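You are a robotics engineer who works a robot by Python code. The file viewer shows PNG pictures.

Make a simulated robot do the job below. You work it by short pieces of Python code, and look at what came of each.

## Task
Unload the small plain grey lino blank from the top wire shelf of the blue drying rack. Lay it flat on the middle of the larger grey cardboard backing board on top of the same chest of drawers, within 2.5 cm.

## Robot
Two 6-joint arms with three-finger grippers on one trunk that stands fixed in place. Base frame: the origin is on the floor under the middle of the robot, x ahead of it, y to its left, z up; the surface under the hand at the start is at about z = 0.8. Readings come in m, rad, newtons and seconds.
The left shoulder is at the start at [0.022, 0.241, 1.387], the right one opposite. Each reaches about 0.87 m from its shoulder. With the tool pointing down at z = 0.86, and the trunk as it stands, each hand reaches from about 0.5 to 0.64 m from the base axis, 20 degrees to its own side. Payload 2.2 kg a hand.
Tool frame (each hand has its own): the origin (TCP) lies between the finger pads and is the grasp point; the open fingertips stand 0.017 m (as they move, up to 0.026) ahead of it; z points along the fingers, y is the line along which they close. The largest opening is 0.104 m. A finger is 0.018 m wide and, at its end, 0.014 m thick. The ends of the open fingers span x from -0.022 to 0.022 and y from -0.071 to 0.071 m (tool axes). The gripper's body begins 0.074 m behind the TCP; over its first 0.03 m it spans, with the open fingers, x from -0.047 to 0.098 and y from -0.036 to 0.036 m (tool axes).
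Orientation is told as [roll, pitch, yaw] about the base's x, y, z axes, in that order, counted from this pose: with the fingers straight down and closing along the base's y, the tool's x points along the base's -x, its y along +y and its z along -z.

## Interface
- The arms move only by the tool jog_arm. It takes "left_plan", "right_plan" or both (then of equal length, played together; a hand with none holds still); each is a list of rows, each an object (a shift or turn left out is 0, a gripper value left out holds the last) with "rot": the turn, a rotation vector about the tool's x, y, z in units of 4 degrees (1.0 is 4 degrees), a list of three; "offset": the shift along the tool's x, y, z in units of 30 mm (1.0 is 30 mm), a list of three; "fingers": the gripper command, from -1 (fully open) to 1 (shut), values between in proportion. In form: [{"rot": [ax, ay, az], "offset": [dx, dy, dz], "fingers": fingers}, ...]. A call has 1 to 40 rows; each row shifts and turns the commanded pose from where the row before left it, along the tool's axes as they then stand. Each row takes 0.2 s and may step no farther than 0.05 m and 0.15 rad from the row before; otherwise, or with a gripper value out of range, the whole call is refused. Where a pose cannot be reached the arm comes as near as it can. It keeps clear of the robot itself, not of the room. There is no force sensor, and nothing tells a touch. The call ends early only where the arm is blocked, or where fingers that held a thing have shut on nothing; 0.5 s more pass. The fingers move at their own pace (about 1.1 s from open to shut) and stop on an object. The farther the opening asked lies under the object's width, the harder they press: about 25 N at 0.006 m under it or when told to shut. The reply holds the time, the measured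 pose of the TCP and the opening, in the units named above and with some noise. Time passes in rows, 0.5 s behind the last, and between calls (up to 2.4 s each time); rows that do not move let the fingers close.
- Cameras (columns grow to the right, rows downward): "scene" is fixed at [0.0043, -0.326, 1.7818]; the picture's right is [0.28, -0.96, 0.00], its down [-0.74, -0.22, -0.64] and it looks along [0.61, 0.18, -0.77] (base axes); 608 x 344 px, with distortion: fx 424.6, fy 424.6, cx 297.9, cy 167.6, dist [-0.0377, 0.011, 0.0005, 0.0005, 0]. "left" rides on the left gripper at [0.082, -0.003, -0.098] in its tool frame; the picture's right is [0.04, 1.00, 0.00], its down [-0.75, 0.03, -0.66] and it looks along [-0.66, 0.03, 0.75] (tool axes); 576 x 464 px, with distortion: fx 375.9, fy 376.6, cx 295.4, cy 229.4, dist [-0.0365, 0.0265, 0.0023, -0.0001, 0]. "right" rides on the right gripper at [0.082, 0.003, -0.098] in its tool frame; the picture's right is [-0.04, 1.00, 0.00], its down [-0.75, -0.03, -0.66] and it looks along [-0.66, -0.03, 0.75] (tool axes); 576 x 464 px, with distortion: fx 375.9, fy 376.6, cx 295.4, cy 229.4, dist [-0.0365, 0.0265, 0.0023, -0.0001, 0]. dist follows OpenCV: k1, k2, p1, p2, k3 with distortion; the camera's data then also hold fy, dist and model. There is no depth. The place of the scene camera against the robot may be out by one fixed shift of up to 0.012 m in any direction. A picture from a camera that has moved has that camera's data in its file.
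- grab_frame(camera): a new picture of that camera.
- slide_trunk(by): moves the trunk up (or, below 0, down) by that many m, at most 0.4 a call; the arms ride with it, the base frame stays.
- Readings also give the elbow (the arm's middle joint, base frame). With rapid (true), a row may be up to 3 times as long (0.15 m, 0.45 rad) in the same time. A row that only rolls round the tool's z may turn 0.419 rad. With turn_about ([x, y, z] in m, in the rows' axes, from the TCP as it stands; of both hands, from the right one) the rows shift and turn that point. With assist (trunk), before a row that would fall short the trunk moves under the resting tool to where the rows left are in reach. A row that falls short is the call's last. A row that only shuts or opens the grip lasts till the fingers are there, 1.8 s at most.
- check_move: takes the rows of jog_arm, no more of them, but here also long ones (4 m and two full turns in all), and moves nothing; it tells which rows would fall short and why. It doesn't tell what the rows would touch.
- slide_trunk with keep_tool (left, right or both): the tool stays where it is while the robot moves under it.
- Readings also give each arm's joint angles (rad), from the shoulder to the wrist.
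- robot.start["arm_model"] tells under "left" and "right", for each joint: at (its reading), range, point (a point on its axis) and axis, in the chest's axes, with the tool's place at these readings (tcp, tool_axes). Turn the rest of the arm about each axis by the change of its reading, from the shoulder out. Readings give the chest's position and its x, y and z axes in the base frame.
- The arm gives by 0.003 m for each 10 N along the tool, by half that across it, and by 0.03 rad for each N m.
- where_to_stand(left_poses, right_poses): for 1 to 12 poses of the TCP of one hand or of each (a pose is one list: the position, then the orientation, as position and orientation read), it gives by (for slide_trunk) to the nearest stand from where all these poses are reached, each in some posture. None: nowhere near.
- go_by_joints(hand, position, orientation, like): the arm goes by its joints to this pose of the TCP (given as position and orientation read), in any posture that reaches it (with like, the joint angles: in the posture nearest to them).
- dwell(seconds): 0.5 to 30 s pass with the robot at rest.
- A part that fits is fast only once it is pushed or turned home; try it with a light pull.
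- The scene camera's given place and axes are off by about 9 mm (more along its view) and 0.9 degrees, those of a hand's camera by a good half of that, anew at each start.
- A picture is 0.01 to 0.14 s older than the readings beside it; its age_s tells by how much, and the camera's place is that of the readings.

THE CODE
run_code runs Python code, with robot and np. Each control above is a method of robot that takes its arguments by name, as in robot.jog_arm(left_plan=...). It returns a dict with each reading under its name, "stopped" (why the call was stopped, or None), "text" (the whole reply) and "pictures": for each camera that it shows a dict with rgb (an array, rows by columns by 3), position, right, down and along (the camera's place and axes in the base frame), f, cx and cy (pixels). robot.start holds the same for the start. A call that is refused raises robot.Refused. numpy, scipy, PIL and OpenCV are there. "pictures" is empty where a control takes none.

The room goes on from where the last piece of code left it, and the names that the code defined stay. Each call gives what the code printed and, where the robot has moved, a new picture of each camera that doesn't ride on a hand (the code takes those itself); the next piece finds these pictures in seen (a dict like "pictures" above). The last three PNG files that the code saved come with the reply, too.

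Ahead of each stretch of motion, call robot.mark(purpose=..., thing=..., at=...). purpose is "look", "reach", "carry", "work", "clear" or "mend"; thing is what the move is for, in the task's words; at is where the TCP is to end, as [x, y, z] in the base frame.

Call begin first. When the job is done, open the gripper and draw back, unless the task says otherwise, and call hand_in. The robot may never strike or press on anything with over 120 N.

Request:
begin()

```text
The code runs in /workdir/runs/start0.
time_s: 0.0
left_position: [0.5007, 0.2421, 0.9789]
left_orientation: [0.0, 0.001, 0.001]
left_width: 0.1041
left_joint angles: [0.457, 0.0, 0.0, 1.538, 0.0, -1.988, 0.0]
left_elbow: [0.1989, 0.2424, 1.0916]
right_position: [0.3811, -0.4791, 1.1975]
right_orientation: [-0.002, 0.0, 0.001]
right_width: 0.1039
right_joint angles: [-0.267, 2.035, 0.0, 1.913, 1.923, -1.161, 0.333]
right_elbow: [0.0919, -0.5487, 1.5257]
trunk travel left (down, up): [-0.579, 0.163]
chest position: [0.0022, -0.0008, 1.3868]
chest axes: [[1.0, 0.0, -0.0068], [0.0, 1.0, 0.0001], [0.0068, -0.0001, 1.0]]
at 0 s; pictures: scene
```

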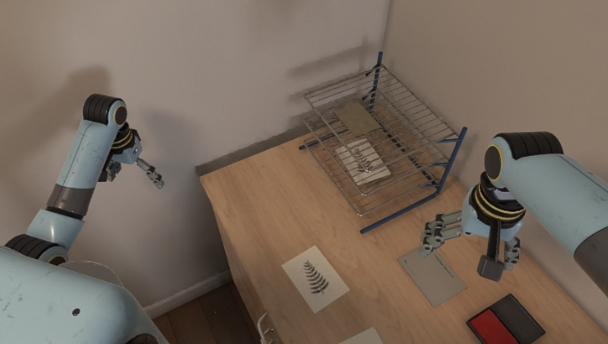

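```python
from PIL import Image
import cv2
print(robot.start.keys())
print(robot.start['text'])
print(robot.start['arm_model'])
p=robot.start['pictures']['scene']
print({k:v for k,v in p.items() if k!='rgb'})
def save(rgb,name,s=2,box=None):
    im=Image.fromarray(rgb)
    if box: im=im.crop(box)
    im=im.resize((int(im.width*s),int(im.height*s)),Image.BICUBIC); im.save(name)
save(p['rgb'],'a.png',5,(280,40,490,250))
r=robot.grab_frame(camera='right'); pr=r['pictures']['right']; save(pr['rgb'],'b.png',2)
r=robot.grab_frame(camera='left'); pl=r['pictures']['left']; save(pl['rgb'],'c.png',2)
print({k:v for k,v in pr.items() if k!='rgb'})
```

```text
dict_keys(['stopped', 'text', 'time_s', 'left_position', 'left_orientation', 'left_width', 'left_joint angles', 'left_elbow', 'right_position', 'right_orientation', 'right_width', 'right_joint angles', 'right_elbow', 'trunk travel left (down, up)', 'chest position', 'chest axes', 'pictures', 'arm_model'])
time_s: 0.0
left_position: [0.5007, 0.2421, 0.9789]
left_orientation: [0.0, 0.001, 0.001]
left_width: 0.1041
left_joint angles: [0.457, 0.0, 0.0, 1.538, 0.0, -1.988, 0.0]
left_elbow: [0.1989, 0.2424, 1.0916]
right_position: [0.3811, -0.4791, 1.1975]
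right_orientation: [-0.002, 0.0, 0.001]
right_width: 0.1039
right_joint angles: [-0.267, 2.035, 0.0, 1.913, 1.923, -1.161, 0.333]
right_elbow: [0.0919, -0.5487, 1.5257]
trunk travel left (down, up): [-0.579, 0.163]
chest position: [0.0022, -0.0008, 1.3868]
chest axes: [[1.0, 0.0, -0.0068], [0.0, 1.0, 0.0001], [0.0068, -0.0001, 1.0]]
{'left': {'at': [0.45763, 0.0, 0.0, 1.53746, 0.0, -1.98845, 0.0], 'range': [[-1.15192, 2.96706], [-0.40143, 2.56563], [0.0, 0.0], [0.03491, 2.51327], [-2.86234, 2.86234], [-2.00713, 2.00713], [-3.00197, 3.00197]], 'point': [[0.0195, 0.1704, 0.0002], [0.0195, 0.2414, 0.0002], [0.065, 0.2414, -0.0921], [0.1985, 0.2414, -0.2942], [0.3034, 0.2414, -0.2801], [0.4997, 0.2414, -0.1914], [0.5001, 0.2414, -0.2464]], 'axis': [[0.0, -1.0, 0.0001], [0.897, 0.0001, 0.4421], [0.0, 0.0, 0.0], [0.0, -1.0, 0.0001], [-0.9112, -0.0001, -0.4119], [0.0, -1.0, 0.0001], [-0.0068, 0.0001, 1.0]], 'slides': [False, False, False, False, False, False, False], 'tcp': [0.5012, 0.2413, -0.4036], 'tool_axes': [[-1.0, 0.0, -0.0068], [0.0, 1.0, -0.0001], [0.0068, -0.0001, -1.0]]}, 'right': {'at': [-0.26634, 2.03558, 0.0, 1.91236, 1.923, -1.16099, 0.33249], 'range': [[-1.15192, 2.96706], [-0.40143, 2.56563], [0.0, 0.0], [0.03491, 2.51327], [-2.86234, 2.86234], [-2.00713, 2.00713], [-3.00197, 3.00197]], 'point': [[0.0195, -0.17, 0.0003], [0.0195, -0.241, 0.0003], [0.0317, -0.333, 0.0448], [0.0893, -0.5478, 0.1408], [0.1907, -0.543, 0.1107], [0.378, -0.4785, 0.0261], [0.3784, -0.4785, -0.0289]], 'axis': [[0.0, -1.0, 0.0001], [-0.9649, 0.0, 0.2628], [0.0, 0.0, 0.0], [0.2349, 0.4484, 0.8624], [0.8696, 0.2994, -0.3925], [0.3265, -0.9452, 0.0024], [0.0068, -0.0002, -1.0]], 'slides': [False, False, False, False, False, False, False], 'tcp': [0.3795, -0.4786, -0.186], 'tool_axes': [[-1.0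, -0.0001, -0.0068], [-0.0001, 1.0, -0.0002], [0.0068, -0.0002, -1.0]]}}
{'position': array([ 0.0043, -0.326 ,  1.7818]), 'right': array([ 0.2841, -0.9588,  0.    ]), 'down': array([-0.7375, -0.2186, -0.6389]), 'along': array([ 0.6126,  0.1816, -0.7693]), 'f': 424.6, 'cx': 297.9, 'cy': 167.6, 'fy': 424.6, 'dist': array([-0.0377,  0.011 ,  0.0005,  0.0005,  0.    ]), 'model': 'radial', 'age_s': 0.025}
{'position': array([ 0.2986, -0.476 ,  1.2957]), 'right': array([ 4.190e-02,  9.991e-01, -3.000e-04]), 'down': array([ 0.7537, -0.0314,  0.6565]), 'along': array([ 0.6559, -0.0278, -0.7543]), 'f': 375.9, 'cx': 295.4, 'cy': 229.4, 'fy': 376.6, 'dist': array([-0.0365,  0.0265,  0.0023, -0.0001,  0.    ]), 'model': 'radial', 'age_s': 0.026}
at 0 s; pictures: a.png, b.png, c.png
```

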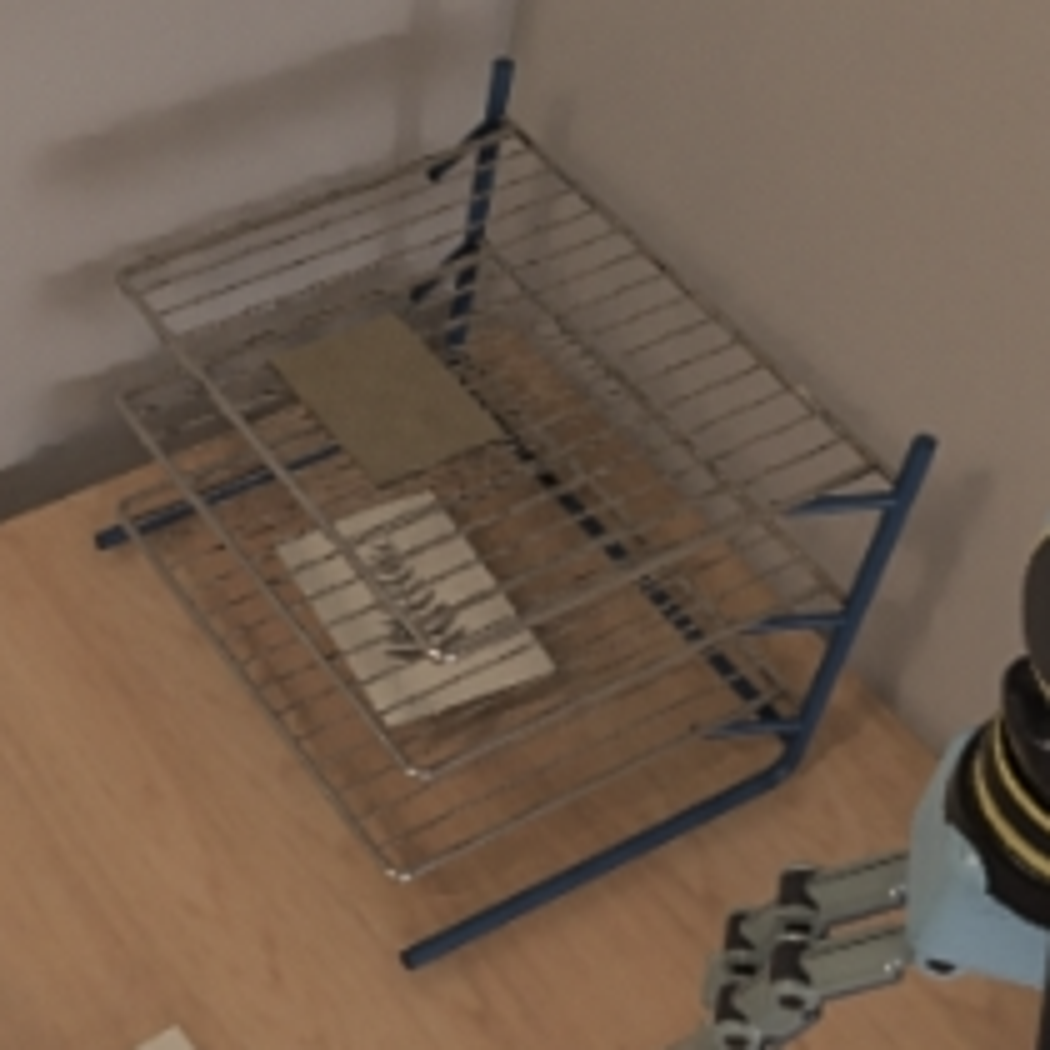

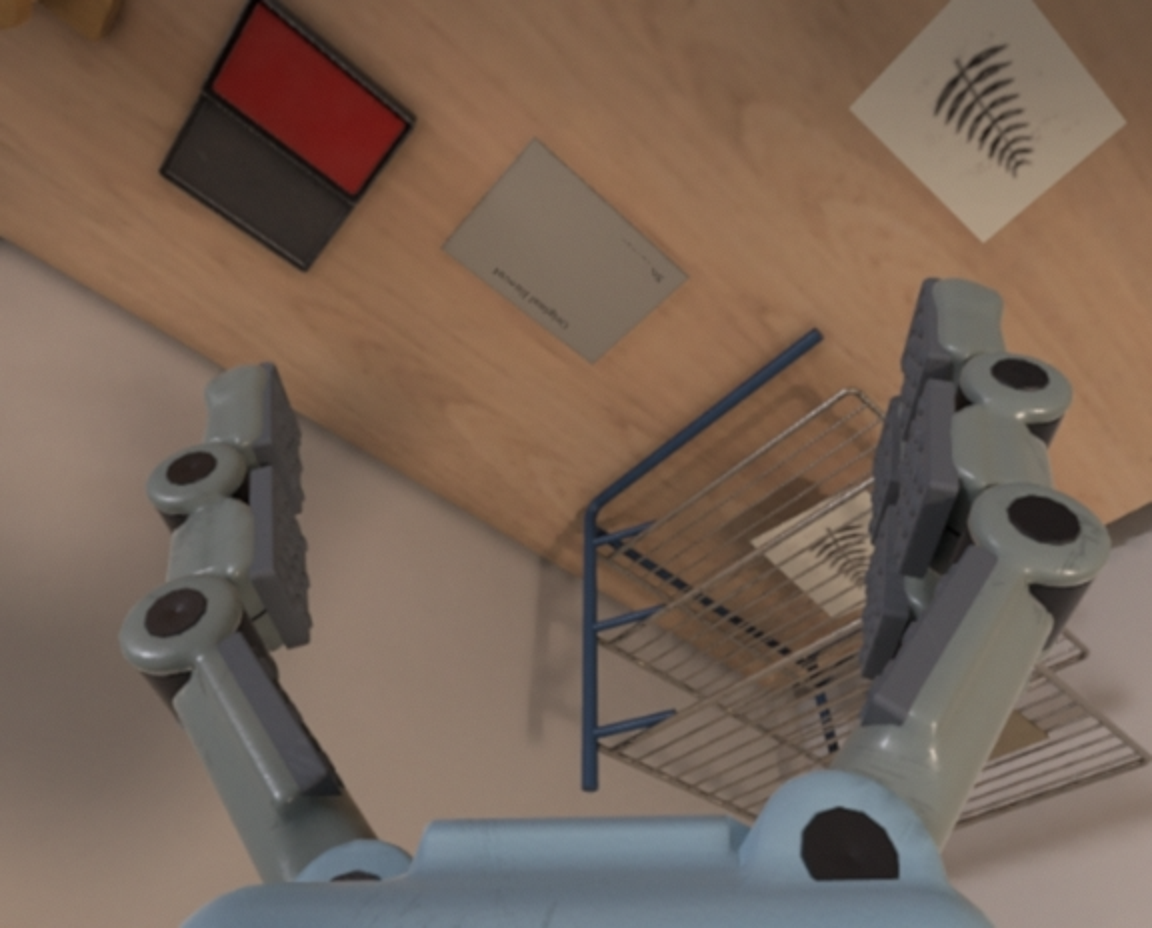

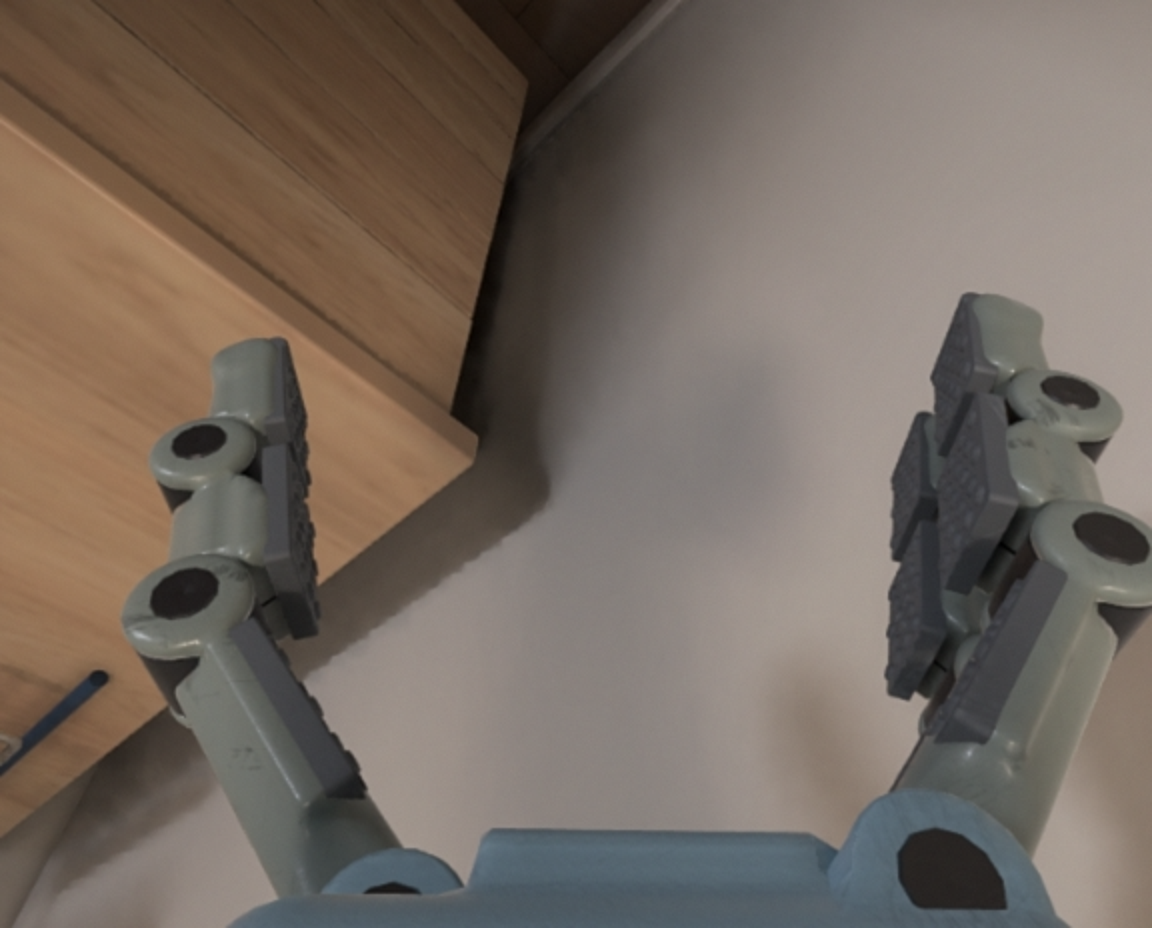

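```python
def avg(cam,n=8):
    ps=[robot.grab_frame(camera=cam)['pictures'][cam] for i in range(n)]
    p=dict(ps[-1]); p['rgb']=np.clip(np.mean([q['rgb'].astype(float) for q in ps],0)+.5,0,255).astype(np.uint8)
    for k in ['position','right','down','along']: p[k]=np.mean([q[k] for q in ps],0)
    return p
S0=avg('scene'); R0=avg('right'); L0=avg('left',4)
def crop(p,box,s,name,gain=1.0):
    im=Image.fromarray(np.clip(p['rgb']*float(gain),0,255).astype(np.uint8)).crop(box)
    im=im.resize((im.width*s,im.height*s),Image.LANCZOS); im.save(name)
crop(S0,(295,55,425,185),8,'a.png',1.5)
crop(R0,(280,150,576,420),4,'b.png',1.4)
crop(S0,(0,0,608,344),2,'c.png',1.3)
```

```text
at 0 s; pictures: a.png, b.png, c.png
```

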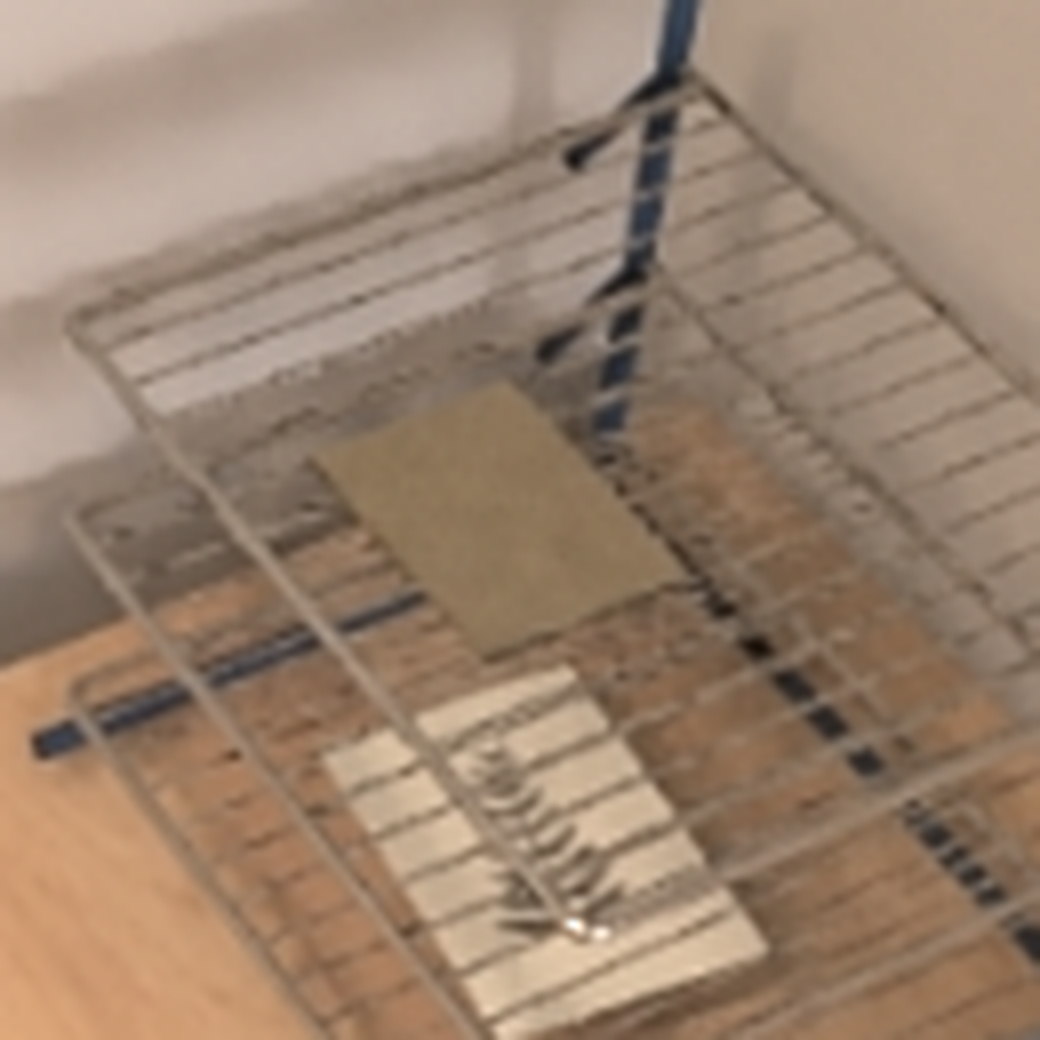

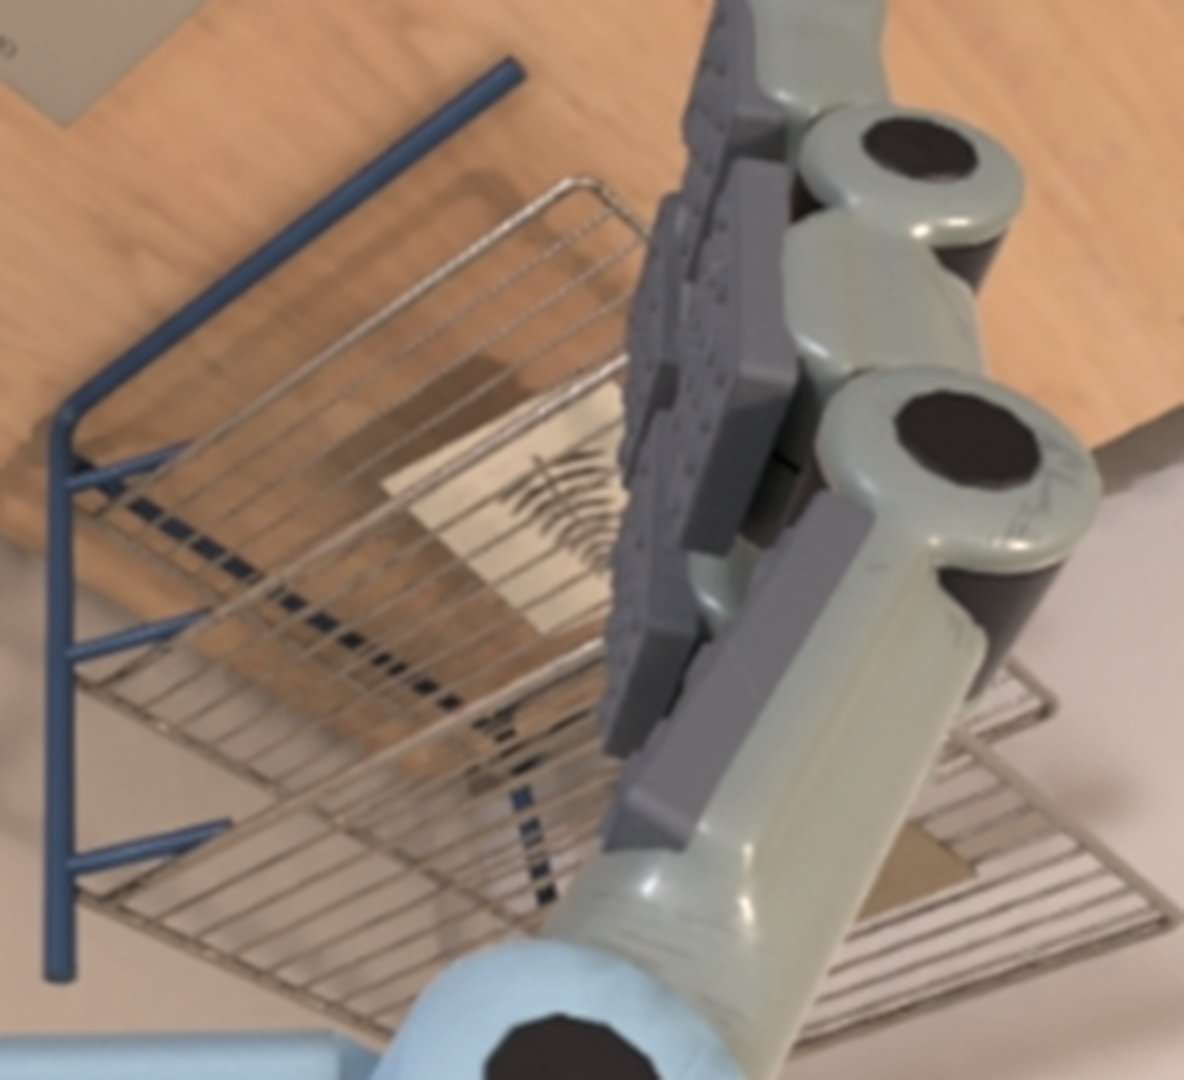

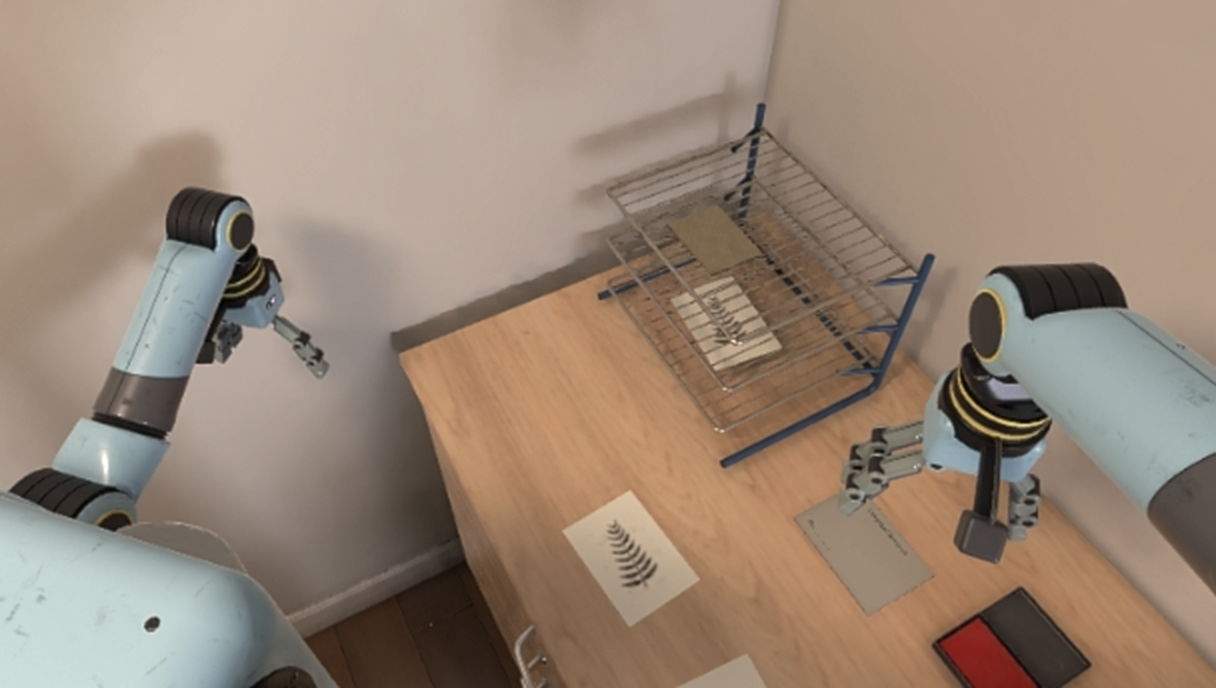

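```python
def K(p): return np.array([[p['f'],0,p['cx']],[0,p.get('fy',p['f']),p['cy']],[0,0,1.]])
def Rm(p):
    R=np.array([p['right'],p['down'],p['along']]).T
    u,s,vt=np.linalg.svd(R); return u@vt
def ray(p,uv):
    n=cv2.undistortPoints(np.array([[uv]],float),K(p),np.array(p['dist'],float))[0,0]
    d=Rm(p)@np.array([n[0],n[1],1]); return np.array(p['position'],float),d/np.linalg.norm(d)
def proj(p,X):
    X=np.atleast_2d(np.array(X,float)); c=(X-p['position'])@Rm(p)
    return cv2.projectPoints(c,np.zeros(3),np.zeros(3),K(p),np.array(p['dist'],float))[0][:,0]
def onz(p,uv,z):
    o,d=ray(p,uv); return o+d*(z-o[2])/d[2]
def tri(obs):
    A=np.zeros((3,3));b=np.zeros(3);rs=[ray(p,uv) for p,uv in obs]
    for o,d in rs:
        M=np.eye(3)-np.outer(d,d);A+=M;b+=M@o
    X=np.linalg.solve(A,b)
    return X,[float(np.linalg.norm(np.cross(X-o,d))) for o,d in rs]
def z(uv,s,off=(0,0)): return (uv[0]/s+off[0]-.5,uv[1]/s+off[1]-.5)
np.set_printoptions(precision=4,suppress=True)
C={'postR':(z((925,440),5,(280,40)),z((60,975),4,(280,150))),
'footR':(z((408,962),5,(280,40)),z((515,68),4,(280,150))),
'topFL':(z((70,325),8,(295,55)),z((1172,920),4,(280,150))),
'midFL':(z((70,517),8,(295,55)),z((1052,708),4,(280,150))),
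'botFR':(z((400,878),5,(280,40)),z((582,180),4,(280,150))),
'blankFL':(z((312,455),8,(295,55)),z((978,872),4,(280,150))),
'printBR':(z((768,948),8,(295,55)),z((383,484),4,(280,150))),
'printBL':(z((568,668),8,(295,55)),z((541,634),4,(280,150))),
'b1':(z((795,517),2),z((690,275),2)),
'b2':(z((868,614),2),z((536,137),2)),
'b3':(z((934,575),2),z((442,246),2)),
'f1':(z((563,530),2),z((1127,122),2)),
'f2':(z((631,490),2),z((984,242),2)),
'f3':(z((699,578),2),z((850,107),2)),
}
for k,(a,b) in C.items(): print(k,*tri([(S0,a),(R0,b)]))
print('footL',tri([(S0,z((100,542),5,(280,40))),(L0,z((100,678),2))]))
print('corner',tri([(S0,z((399,353),2)),(L0,z((476,461),2))]))
```

```text
postR [ 0.8253 -0.5036  1.0476] [0.004618004049292074, 0.004618004049292172]
footR [ 0.6058 -0.3198  0.814 ] [0.004544817513280405, 0.004544817513280329]
topFL [ 0.8494 -0.0878  1.0258] [0.003913976475359331, 0.003913976475359433]
midFL [ 0.8484 -0.0883  0.9359] [0.005357976573017475, 0.005357976573017085]
botFR [ 0.6212 -0.306   0.8652] [0.004863733983069874, 0.004863733983069922]
blankFL [ 0.7997 -0.1814  1.0336] [0.005756600188198095, 0.005756600188198102]
printBR [ 0.7957 -0.3595  0.8487] [0.006259139972630538, 0.00625913997263045]
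printBL [ 0.9247 -0.2654  0.8345] [0.005909107650436899, 0.0059091076504370664]
b1 [ 0.5393 -0.4197  0.843 ] [0.005103905151989525, 0.005103905151989432]
b2 [ 0.4338 -0.5119  0.8681] [0.000882464123685158, 0.0008824641236849898]
b3 [ 0.4561 -0.5561  0.9522] [0.0003197846312382973, 0.00031978463123840273]
f1 [ 0.4602 -0.1468  0.8089] [0.0037580230192090403, 0.00375802301920889]
f2 [ 0.5376 -0.2135  0.8103] [0.004351051173621313, 0.004351051173621168]
f3 [ 0.4421 -0.3242  0.8184] [0.0038141533582974237, 0.0038141533582975026]
footL (array([ 0.8706, -0.0743,  0.795 ]), [0.0015013374349455546, 0.0015013374349456426])
corner (array([0.6853, 0.1881, 0.7784]), [0.0010540432386853295, 0.0010540432386852584])
at 0 s; pictures: none, as the robot has not moved
```

```python
from scipy.spatial.transform import Rotation as Rot
for zz in [1.0,1.02,1.04]:
    B=np.array([onz(S0,z(u,8,(295,55)),zz) for u in [(312,455),(503,378),(688,578),(484,657)]])
    print(zz,B,B.mean(0),[np.linalg.norm(B[i]-B[i-1]) for i in range(4)],[np.degrees(np.arctan2(*(B[i]-B[i-1])[1::-1])) for i in range(4)])
for yaw in [45,-45,135,-135]:
    for h in ['right','left']:
        try:
            r=robot.where_to_stand(**{h+'_poses':[[0.80,-0.24,1.045,0,0,np.radians(yaw)]]})
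            print(h,yaw,r['text'] if isinstance(r,dict) else r)
        except Exception as e: print(h,yaw,'ERR',e)
```

```text
1.0 [[ 0.8428 -0.1774  1.    ]
 [ 0.8993 -0.2315  1.    ]
 [ 0.8208 -0.3085  1.    ]
 [ 0.7667 -0.2519  1.    ]] [ 0.8324 -0.2423  1.    ] [np.float64(0.10644689136498567), np.float64(0.07820437000644778), np.float64(0.11005956535937698), np.float64(0.07827082020035445)] [np.float64(44.383884371027904), np.float64(-43.68698142251457), np.float64(-135.56164177646727), np.float64(133.66648588479427)]
1.02 [[ 0.8213 -0.1812  1.02  ]
 [ 0.8764 -0.2339  1.02  ]
 [ 0.7999 -0.309   1.02  ]
 [ 0.7472 -0.2538  1.02  ]] [ 0.8112 -0.2445  1.02  ] [np.float64(0.10372376802487353), np.float64(0.07620374657317974), np.float64(0.10724402262825972), np.float64(0.07626849683887187)] [np.float64(44.38388437102784), np.float64(-43.68698142251457), np.float64(-135.56164177646733), np.float64(133.66648588479427)]
1.04 [[ 0.7999 -0.185   1.04  ]
 [ 0.8535 -0.2363  1.04  ]
 [ 0.779  -0.3094  1.04  ]
 [ 0.7277 -0.2557  1.04  ]] [ 0.79   -0.2466  1.04  ] [np.float64(0.10100064468476128), np.float64(0.07420312313991177), np.float64(0.10442847989714238), np.float64(0.07426617347738926)] [np.float64(44.38388437102788), np.float64(-43.686981422514506), np.float64(-135.56164177646735), np.float64(133.66648588479427)]
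right 45 by: None
left 45 by: None
right -45 by: None
left -45 by: None
right 135 by: None
left 135 by: None
right -135 by: None
left -135 by: None
at 0 s; pictures: scene
```

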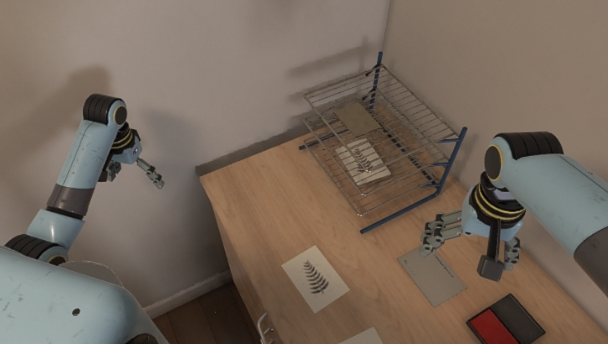

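```python
R_down=np.diag([-1.,1,-1])
def ori2R(o): return Rot.from_euler('xyz',o).as_matrix()@R_down
def R2ori(R): return Rot.from_matrix(R@R_down.T).as_euler('xyz')
def wts(h,p,R):
    r=robot.where_to_stand(**{h+'_poses':[[*map(float,p),*map(float,R2ori(R))]]}); return r.get('by')
for x in [0.62,0.66,0.68,0.70,0.72,0.74,0.76,0.78]:
    print(x,[wts('right',[x,-0.28,1.045],ori2R([0,0,np.radians(y)])) for y in (45,-135)])
for t in [10,20,30,40,50,60]:
    R=Rot.from_euler('z',44.4,degrees=True).as_matrix()@Rot.from_euler('y',-t,degrees=True).as_matrix()@R_down
    R2=Rot.from_euler('y',-t,degrees=True).as_matrix()@R_down
    print(t,R[:,2],wts('right',[0.80,-0.25,1.04],R),wts('right',[0.80,-0.25,1.04],R2))
```

```text
0.62 [0.0, 0.0]
0.66 [None, None]
0.68 [None, None]
0.7 [None, None]
0.72 [None, None]
0.74 [None, None]
0.76 [None, None]
0.78 [None, None]
10 [ 0.1241  0.1215 -0.9848] None None
20 [ 0.2444  0.2393 -0.9397] None None
30 [ 0.3572  0.3498 -0.866 ] None None
40 [ 0.4593  0.4497 -0.766 ] None -0.3
50 [ 0.5473  0.536  -0.6428] None -0.3
60 [ 0.6188  0.6059 -0.5   ] -0.4 -0.3
at 0 s; pictures: scene
```

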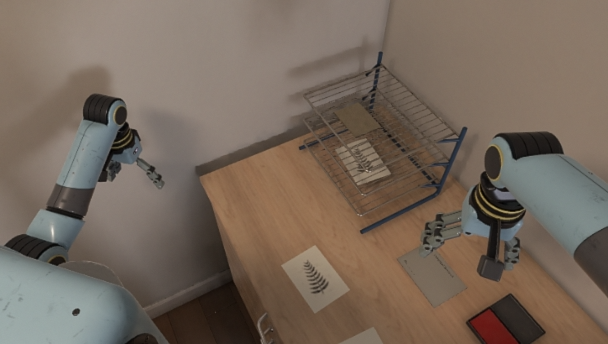

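```python
import time
def Rt(az,t,roll=0): return Rot.from_euler('z',az,degrees=True).as_matrix()@Rot.from_euler('y',-t,degrees=True).as_matrix()@R_down@Rot.from_euler('z',roll,degrees=True).as_matrix()
t0=time.time()
for t in [0,15,30,45,60,75,90]:
    lo,hi=0.55,1.1;b=None
    for i in range(7):
        m=(lo+hi)/2; r=wts('right',[m,-0.25,1.04],Rt(0,t))
        if r is None: hi=m
        else: lo=m;b=r
    w=np.array([lo,-.25,1.04])-0.212*Rt(0,t)[:,2]
    print(t,round(lo,3),b,w,round(time.time()-t0,1))
```

```text
0 0.653 -0.1 [ 0.6531 -0.25    1.252 ] 0.4
15 0.718 -0.2 [ 0.6627 -0.25    1.2448] 0.8
30 0.773 -0.3 [ 0.6674 -0.25    1.2236] 1.2
45 0.825 -0.3 [ 0.6751 -0.25    1.1899] 1.6
60 0.868 -0.4 [ 0.6844 -0.25    1.146 ] 2.0
75 0.907 -0.5 [ 0.7019 -0.25    1.0949] 2.4
code6:8: UserWarning: Gimbal lock detected. Setting third angle to zero since it is not possible to uniquely determine all angles.
  m=(lo+hi)/2; r=wts('right',[m,-0.25,1.04],Rt(0,t))
90 0.932 -0.5 [ 0.7204 -0.25    1.04  ] 2.8
at 0 s; pictures: scene
```

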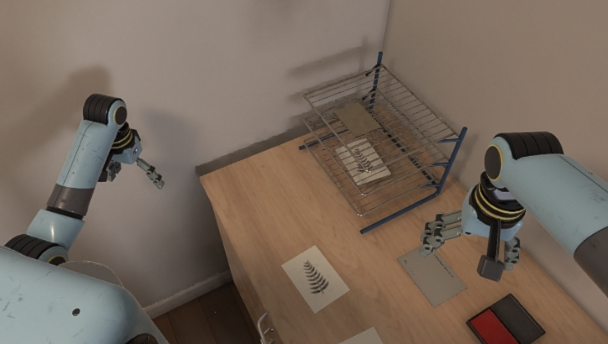

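```python
S0=avg('scene',16); R0=avg('right',16)
crop(R0,(476,300,576,420),9,'a.png',1.4)
crop(S0,(340,115,480,245),8,'b.png',1.5)
crop(S0,(385,235,555,344),6,'c.png',1.4)
```

```text
at 0 s; pictures: a.png, b.png, c.png
```

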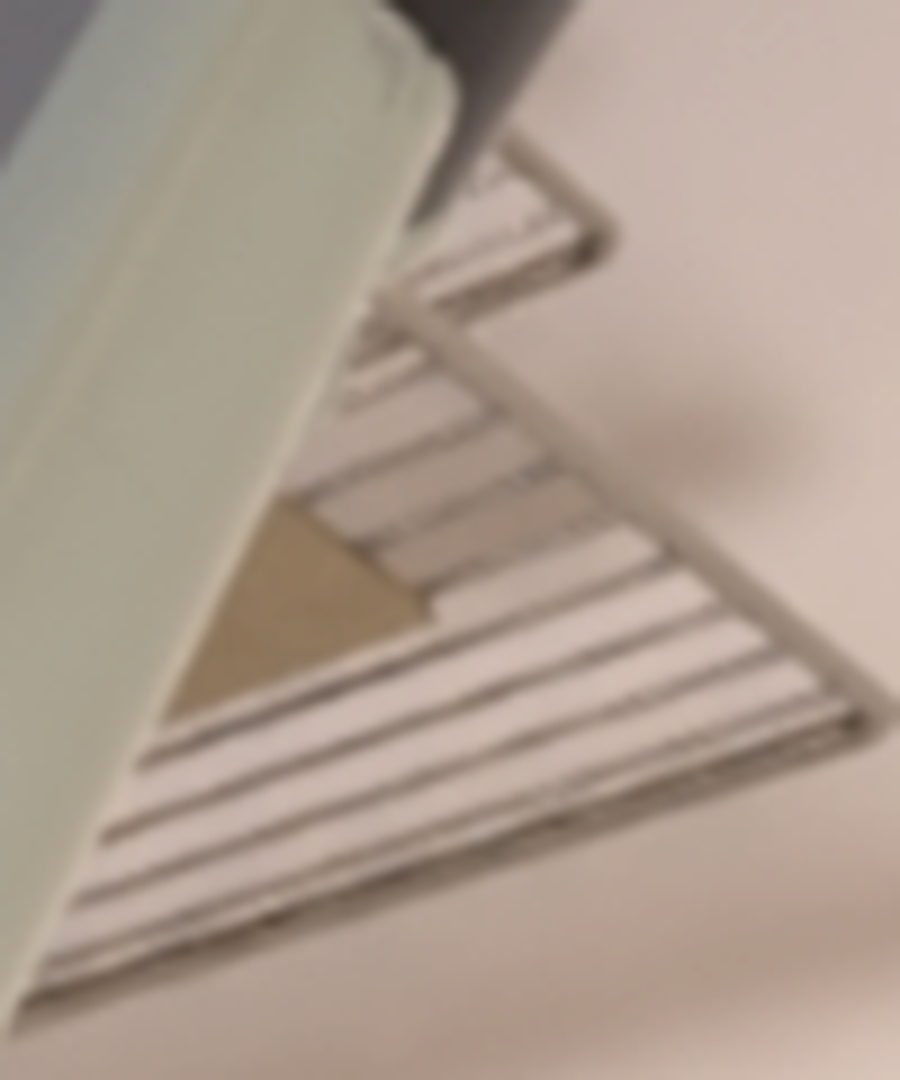

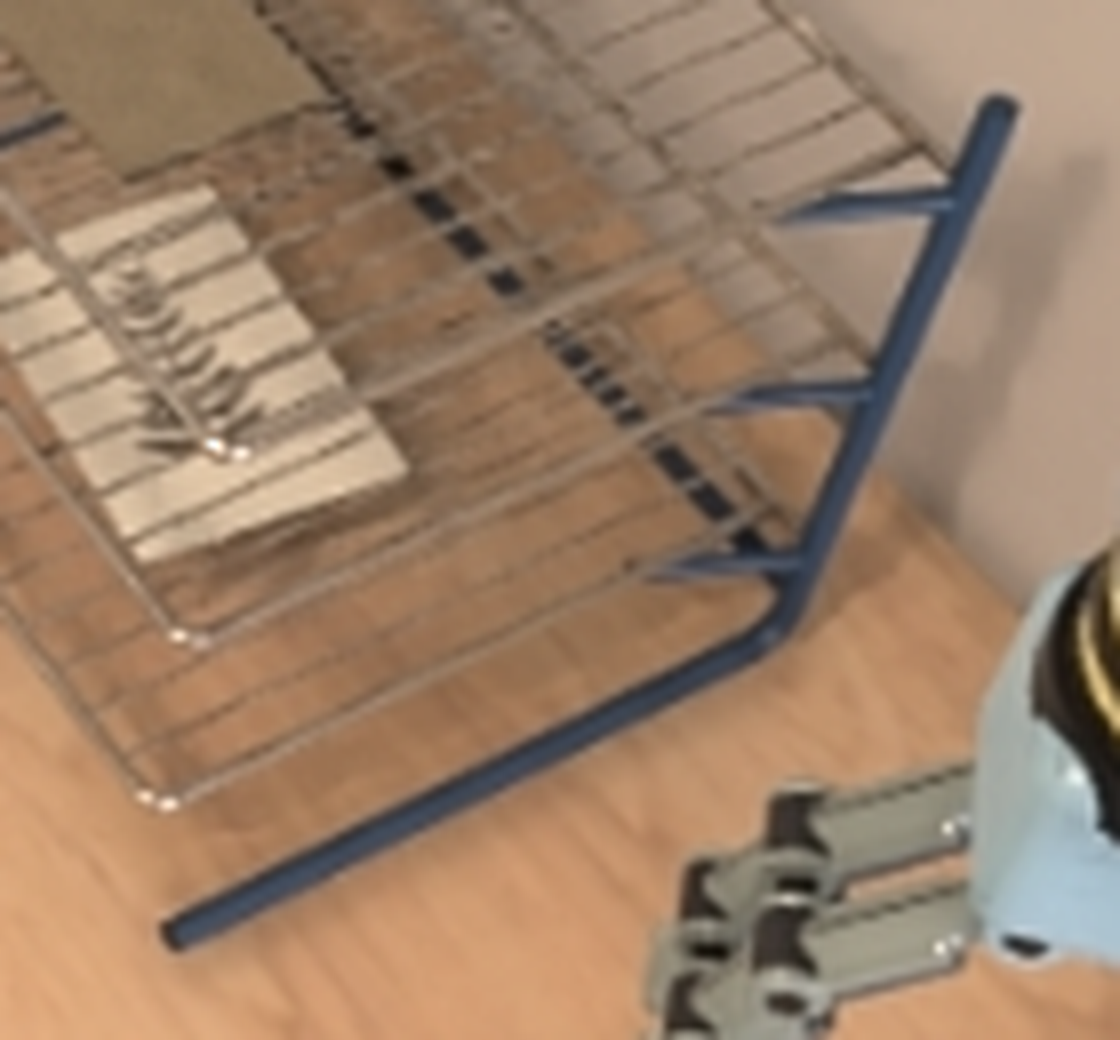

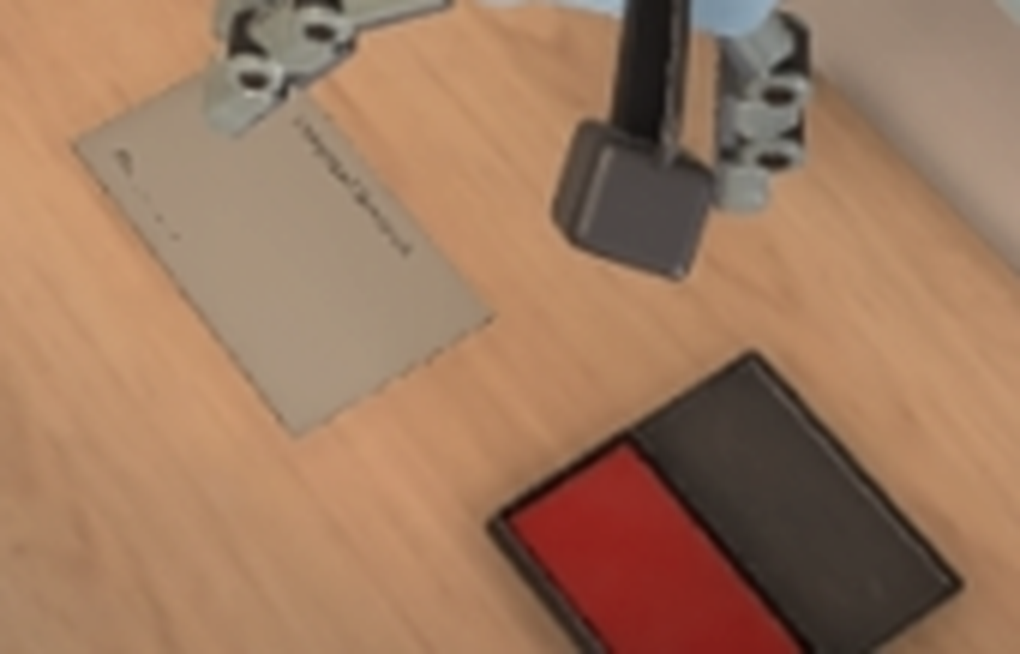

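```python
from scipy.optimize import least_squares
sA=lambda u:z(u,8,(295,55)); sB=lambda u:z(u,8,(340,115)); sC=lambda u:z(u,6,(385,235)); s5=lambda u:z(u,5,(280,40)); h2=lambda u:z(u,2)
rA=lambda u:z(u,9,(476,300)); r4=lambda u:z(u,4,(280,150))
PICS={'S0':(S0,'S'),'R0':(R0,'R'),'L0':(L0,'L')}
OBS=[('postR','S0',sB((1000,103))),('postR','R0',r4((60,974))),('postL','S0',s5((503,63))),
('footR','S0',sB((175,935))),('footR','R0',r4((516,67))),('footL','S0',sA((38,746))),('footL','L0',h2((100,678))),
('heelR','S0',sB((780,632))),('heelR','R0',r4((62,418))),
('topFL','S0',sA((66,322))),('topFL','R0',rA((895,722))),('midFL','S0',sA((66,515))),('midFL','R0',rA((615,243))),('botFL','S0',sA((68,690))),
('topFR','S0',sB((222,462))),('midFR','S0',sB((187,650))),('botFR','S0',sB((155,812))),('botFR','R0',r4((584,174))),
('blFL','S0',sA((312,455))),('blFL','R0',rA((440,620))),('blBL','S0',sA((503,378))),('blBR','S0',sA((688,578))),('blFR','S0',sA((484,657))),
('b1','S0',sC((73,145))),('b1','R0',h2((690,275))),('b2','S0',sC((296,436))),('b2','R0',h2((536,137))),('b3','S0',sC((494,317))),('b3','R0',h2((442,246))),('b4','R0',h2((594,364))),
('f1','S0',h2((563,530))),('f1','R0',h2((1127,122))),('f2','S0',h2((631,490))),('f2','R0',h2((984,242))),('f3','S0',h2((699,578))),('f3','R0',h2((850,107))),
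('cor','S0',h2((399,353))),('cor','L0',h2((476,461)))]
def adj(p,e):
    q=dict(p);R=Rm(p);q['position']=np.array(p['position'])+R@e[:3];R=R@Rot.from_rotvec(e[3:6]).as_matrix()
    q['right'],q['down'],q['along']=R.T;return q
TP=['b1','b2','b3','b4','f1','f2','f3','cor']
def model(x):
    zt,ox,oy,a,W,ztop,dz,Wp,vp,zp,vf,bu,bv,bl,bw,bz,ba=x[18:35]
    U=np.array([np.cos(a),np.sin(a),0]);V=np.array([np.sin(a),-np.cos(a),0]);O=np.array([ox,oy,0])
    P=lambda u,v,zz:O+u*U+v*V+[0,0,zz]
    M={}
    for s,n in((1,'L'),(-1,'R')):
        M['post'+n]=P(s*Wp/2,vp,zp);M['foot'+n]=P(s*Wp/2,vf,zt+.006);M['heel'+n]=P(s*Wp/2,vp,zt+.006)
        for i,l in enumerate(['top','mid','bot']): M[l+'F'+n]=P(s*W/2,0,ztop-i*dz)
        for s2,m in((-1,'F'),(1,'B')):
            du,dv=s*bl/2,s2*bw/2; M['bl'+m+n]=P(bu+du-ba*dv,bv+dv+ba*du,ztop+bz)
    for i,k in enumerate(TP): M[k]=np.array([x[35+2*i],x[36+2*i],zt])
    return M
def res(x):
    E={'S':x[:6],'R':x[6:12],'L':x[12:18]};M=model(x);cams={k:adj(p,E[c]) for k,(p,c) in PICS.items()}
    r=[(proj(cams[c],M[k])[0]-uv)/0.5 for k,c,uv in OBS]
    r+= [x[:3]/.006,x[3:6]/.009,x[6:9]/.003,x[9:12]/.005,x[12:15]/.003,x[15:18]/.005,[x[33]/.005]]
    return np.concatenate(r)
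x0=np.r_[np.zeros(18),.8,.74,-.2,.775,.32,1.02,.085,.35,.27,1.05,0,.02,.085,.105,.076,0,0,np.tile([.5,-.3],8)]
sol=least_squares(res,x0,x_scale=.01);x=sol.x;sd=np.sqrt(np.diag(np.linalg.inv(sol.jac.T@sol.jac)))
print(sol.cost,x[:18]);
for n,a,b in zip('zt,ox,oy,a,W,ztop,dz,Wp,vp,zp,vf,bu,bv,bl,bw,bz,ba'.split(','),x[18:],sd[18:]):print(n,round(a,4),round(b,4))
M=model(x)
for k in M:print(k,M[k])
print(np.round(sol.fun[:2*len(OBS)].reshape(-1,2)*.5,1).tolist())
X1=x.copy()
```

```text
11.091758100938831 [-0.0024  0.0003 -0.0008 -0.0041 -0.006   0.003   0.0005  0.0018 -0.0013
 -0.0032  0.0016 -0.0031 -0.001  -0.0016  0.0015  0.0043  0.0003  0.005 ]
zt 0.7911 0.0041
ox 0.7361 0.0038
oy -0.1899 0.0026
a 0.7852 0.0043
W 0.304 0.0022
ztop 1.0285 0.0033
dz 0.0907 0.0008
Wp 0.3451 0.0024
vp 0.2608 0.0018
zp 1.0626 0.003
vf 0.0005 0.0008
bu -0.0001 0.0019
bv 0.0698 0.0012
bl 0.103 0.0018
bw 0.0742 0.0014
bz 0.0067 0.0016
ba 0.007 0.0106
postL [ 1.0425 -0.2523  1.0626]
footL [ 0.8585 -0.0683  0.7971]
heelL [ 1.0425 -0.2523  0.7971]
topFL [ 0.8436 -0.0824  1.0285]
midFL [ 0.8436 -0.0824  0.9378]
botFL [ 0.8436 -0.0824  0.8471]
blFL [ 0.796  -0.1768  1.0352]
blBL [ 0.8481 -0.2296  1.0352]
postR [ 0.7984 -0.4963  1.0626]
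footR [ 0.6144 -0.3123  0.7971]
heelR [ 0.7984 -0.4963  0.7971]
topFR [ 0.6286 -0.2974  1.0285]
midFR [ 0.6286 -0.2974  0.9378]
botFR [ 0.6286 -0.2974  0.8471]
blFR [ 0.7226 -0.2491  1.0352]
blBR [ 0.7747 -0.3019  1.0352]
b1 [ 0.5639 -0.414   0.7911]
b2 [ 0.4606 -0.519   0.7911]
b3 [ 0.5341 -0.5931  0.7911]
b4 [ 0.6402 -0.4875  0.7911]
f1 [ 0.464  -0.1347  0.7911]
f2 [ 0.5446 -0.2027  0.7911]
f3 [ 0.4492 -0.316   0.7911]
cor [0.6682 0.1897 0.7911]
[[-0.1, 0.6], [-0.1, 0.2], [-0.2, -0.1], [0.0, 0.1], [0.3, 0.2], [0.5, -0.3], [-0.0, -0.2], [0.1, 0.0], [-0.1, -0.1], [0.2, -0.2], [0.0, -0.4], [0.1, 0.1], [0.4, 0.2], [-0.2, 0.1], [0.0, -0.3], [-0.0, -0.5], [0.1, -0.4], [-0.4, -0.5], [-0.3, -0.2], [-0.1, -0.1], [0.1, 0.2], [-0.2, -0.2], [0.1, 0.2], [-0.5, -0.1], [-0.3, -0.0], [-0.2, 0.0], [-0.1, 0.0], [0.0, 0.0], [0.0, 0.0], [0.0, -0.0], [-0.0, 0.2], [0.0, 0.1], [-0.0, 0.0], [-0.0, 0.0], [0.4, 0.5], [0.3, 0.2], [-0.1, 0.3], [-0.0, 0.1]]
at 0 s; pictures: none, as the robot has not moved
```

```python
Sc=adj(S0,X1[:6]);Rc=adj(R0,X1[6:12])
a=X1[21];U=np.array([np.cos(a),np.sin(a),0]);V=np.array([np.sin(a),-np.cos(a),0]);O=np.array([X1[19],X1[20],0]);Z=np.array([0,0,1.])
def W_(u,v,zz):return O+u*U+v*V+zz*Z
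def uvz(P):P=np.array(P);return np.stack([(P-O)@U,(P-O)@V,P@Z],-1)
def onplane(p,uv,n,P0):
    o,d=ray(p,uv);return o+d*((P0-o)@n)/(d@n)
print('rear rod at post',uvz(onplane(Sc,sB((950,178)),V,W_(0,.2608,0))),uvz(onplane(Rc,r4((78,889)),V,W_(0,.2608,0))),uvz(onplane(Sc,sA((695,82)),V,W_(0,.2608,0))),uvz(onplane(Sc,sA((940,308)),V,W_(0,.2608,0))),uvz(onplane(Rc,r4((330,1020)),V,W_(0,.2608,0))))
for uv in [(240,455),(400,388),(560,315),(720,240),(905,160)]: print('side S',uvz(onplane(Sc,sB(uv),U,W_(-.152,0,0))))
for uv in [(595,648),(480,712),(330,790),(115,900)]: print('side R',uvz(onplane(Rc,r4(uv),U,W_(-.152,0,0))))
AM=robot.start['arm_model']['right']
ax=np.array(AM['axis']);pt=np.array(AM['point']);q0=np.array(AM['at']);rng=np.array(AM['range'])
TA=np.array(AM['tool_axes']).T
print(TA)
CH=[np.array(robot.start['chest position']),np.array(robot.start['chest axes']).T]
def fk(q,ch=None,full=False):
    ch=ch or CH;R=np.eye(3);t=np.zeros(3);pts=[]
    for i in range(7):
        pts.append(ch[0]+ch[1]@(R@pt[i]+t))
        if i==2: continue
        Ri=Rot.from_rotvec(ax[i]/np.linalg.norm(ax[i])*(q[i]-q0[i])).as_matrix()
        t=t+R@(pt[i]-Ri@pt[i]);R=R@Ri
    p=ch[0]+ch[1]@(R@np.array(AM['tcp'])+t);Ro=ch[1]@R@TA
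    return (p,Ro,np.array(pts)) if full else (p,Ro)
print(fk(q0))
idx=[0,1,3,4,5,6]
def ik(p,R,seed,ch=None):
    def f(y):
        q=np.zeros(7);q[idx]=y;pp,RR=fk(q,ch);return np.r_[pp-p,.3*Rot.from_matrix(RR@R.T).as_rotvec()]
    s=least_squares(f,np.clip(np.array(seed)[idx],rng[idx,0]+1e-3,rng[idx,1]-1e-3),bounds=(rng[idx,0],rng[idx,1]),max_nfev=60)
    q=np.zeros(7);q[idx]=s.x;return q,float(np.linalg.norm(s.fun))
```

```text
rear rod at post [-0.166   0.2608  1.0262] [-0.1638  0.2608  1.0285] [0.1574 0.2608 1.0285] [0.0167 0.2608 1.0284] [-0.0269  0.2608  1.0342]
side S [-0.152   0.0064  1.0267]
side S [-0.152   0.0632  1.024 ]
side S [-0.152   0.1216  1.0244]
side S [-0.152   0.182   1.0258]
side S [-0.152   0.2559  1.0239]
side R [-0.152   0.0522  1.0312]
side R [-0.152   0.094   1.0322]
side R [-0.152   0.1538  1.0319]
side R [-0.152   0.2541  1.031 ]
[[-1.     -0.0001  0.0068]
 [-0.0001  1.     -0.0002]
 [-0.0068 -0.0002 -1.    ]]
(array([ 0.3804, -0.4794,  1.1982]), array([[-1.    , -0.0001,  0.    ],
       [-0.0001,  1.    , -0.0001],
       [-0.    , -0.0001, -1.    ]]))
at 0 s; pictures: none, as the robot has not moved
```

```python
def chest(by): return [CH[0]+[0,0,by],CH[1]]
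def sols(p,R,by):
    out=[]
    for q5 in(-2,0,2):
        for q6 in(-1,1):
            for q7 in (-1.8,1.8):
                q,e=ik(p,R,[.8,0,0,1,q5,q6,q7],chest(by))
                if e<1e-3 and not any(np.abs(q-o).max()<.05 for o in out): out.append(q)
    return out
for roll in(90,-90):
  for name,p,R,by in [('hover',W_(0,.03,1.28),Rt(-20,55,roll),0),('hook',W_(0,.105,1.056),Rt(-20,55,roll),-.18),('end',W_(0,.03,1.056),Rt(-30,55,roll),-.18),('pinch',W_(0,-.03,1.033),Rt(-35,88,roll),-.18),('prepinch',W_(0,-.065,1.033),Rt(-35,88,roll),-.18),('place',np.array([.52,-.475,.83]),Rt(-35,65,roll),-.18)]:
    ss=sols(p,R,by);print(roll,name,p,*ss,sep='\n  ')
    if name=='hover':
        for s in ss: print(np.array([fk(q0+(s-q0)*f)[0] for f in np.linspace(0,1,7)]))
```

```text
90
  hover
  [ 0.7573 -0.2111  1.28  ]
  [ 1.0214 -0.1863  0.      1.1985 -0.4859 -1.3207  1.924 ]
  [ 1.0216 -0.1862  0.      1.1979  2.6557  1.3205 -1.2173]
[[ 0.3804 -0.4794  1.1982]
 [ 0.4369 -0.5539  1.1947]
 [ 0.4924 -0.5964  1.1714]
 [ 0.5608 -0.5859  1.1408]
 [ 0.6435 -0.5118  1.1322]
 [ 0.7206 -0.3802  1.1751]
 [ 0.7573 -0.2111  1.28  ]]
[[ 0.3804 -0.4794  1.1982]
 [ 0.498  -0.4574  1.2507]
 [ 0.5797 -0.4967  1.3415]
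 [ 0.6238 -0.5633  1.3783]
 [ 0.6738 -0.57    1.3364]
 [ 0.7385 -0.4487  1.2788]
 [ 0.7573 -0.2111  1.28  ]]
90
  hook
  [ 0.8103 -0.2642  1.056 ]
  [ 1.1247 -0.0645  0.      0.8445 -0.3981 -1.0713  1.9881]
  [ 1.1249 -0.0644  0.      0.8438  2.7434  1.071  -1.1533]
90
  end
  [ 0.7573 -0.2111  1.056 ]
  [ 0.9984 -0.2285  0.      1.0804 -0.684  -1.275   2.1525]
  [ 0.9986 -0.2284  0.      1.0797  2.4576  1.2748 -0.9888]
90
  pinch
  [ 0.7149 -0.1687  1.033 ]
90
  prepinch
  [ 0.6901 -0.1439  1.033 ]
90
  place
  [ 0.52  -0.475  0.83 ]
  [-0.0138  0.4132  0.      1.7834 -0.4057 -0.9134  2.4958]
  [-0.0136  0.4131  0.      1.783   2.7358  0.9133 -0.6458]
-90
  hover
  [ 0.7573 -0.2111  1.28  ]
  [ 1.0209 -0.1863  0.      1.1992 -0.4859 -1.3208 -1.2177]
  [ 1.0211 -0.1862  0.      1.1986  2.6557  1.3206  1.9241]
[[ 0.3804 -0.4794  1.1982]
 [ 0.4369 -0.5539  1.1947]
 [ 0.4924 -0.5963  1.1713]
 [ 0.5609 -0.5858  1.1408]
 [ 0.6436 -0.5118  1.1323]
 [ 0.7206 -0.3801  1.1751]
 [ 0.7573 -0.2111  1.28  ]]
[[ 0.3804 -0.4794  1.1982]
 [ 0.498  -0.4573  1.2506]
 [ 0.5796 -0.4966  1.3414]
 [ 0.6238 -0.563   1.3783]
 [ 0.6738 -0.5698  1.3364]
 [ 0.7385 -0.4486  1.2789]
 [ 0.7573 -0.2111  1.28  ]]
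-90
  hook
  [ 0.8103 -0.2642  1.056 ]
  [ 1.1241 -0.0644  0.      0.8454 -0.398  -1.0715 -1.1537]
  [ 1.1243 -0.0644  0.      0.8446  2.7435  1.0712  1.9882]
-90
  end
  [ 0.7573 -0.2111  1.056 ]
  [ 0.9978 -0.2285  0.      1.081  -0.6841 -1.275  -0.9892]
  [ 0.9981 -0.2284  0.      1.0804  2.4575  1.2749  2.1527]
-90
  pinch
  [ 0.7149 -0.1687  1.033 ]
-90
  prepinch
  [ 0.6901 -0.1439  1.033 ]
-90
  place
  [ 0.52  -0.475  0.83 ]
  [-0.0141  0.4132  0.      1.7833 -0.4059 -0.9131 -0.6455]
  [-0.0139  0.4131  0.      1.783   2.7356  0.913   2.4962]
at 0 s; pictures: none, as the robot has not moved
```

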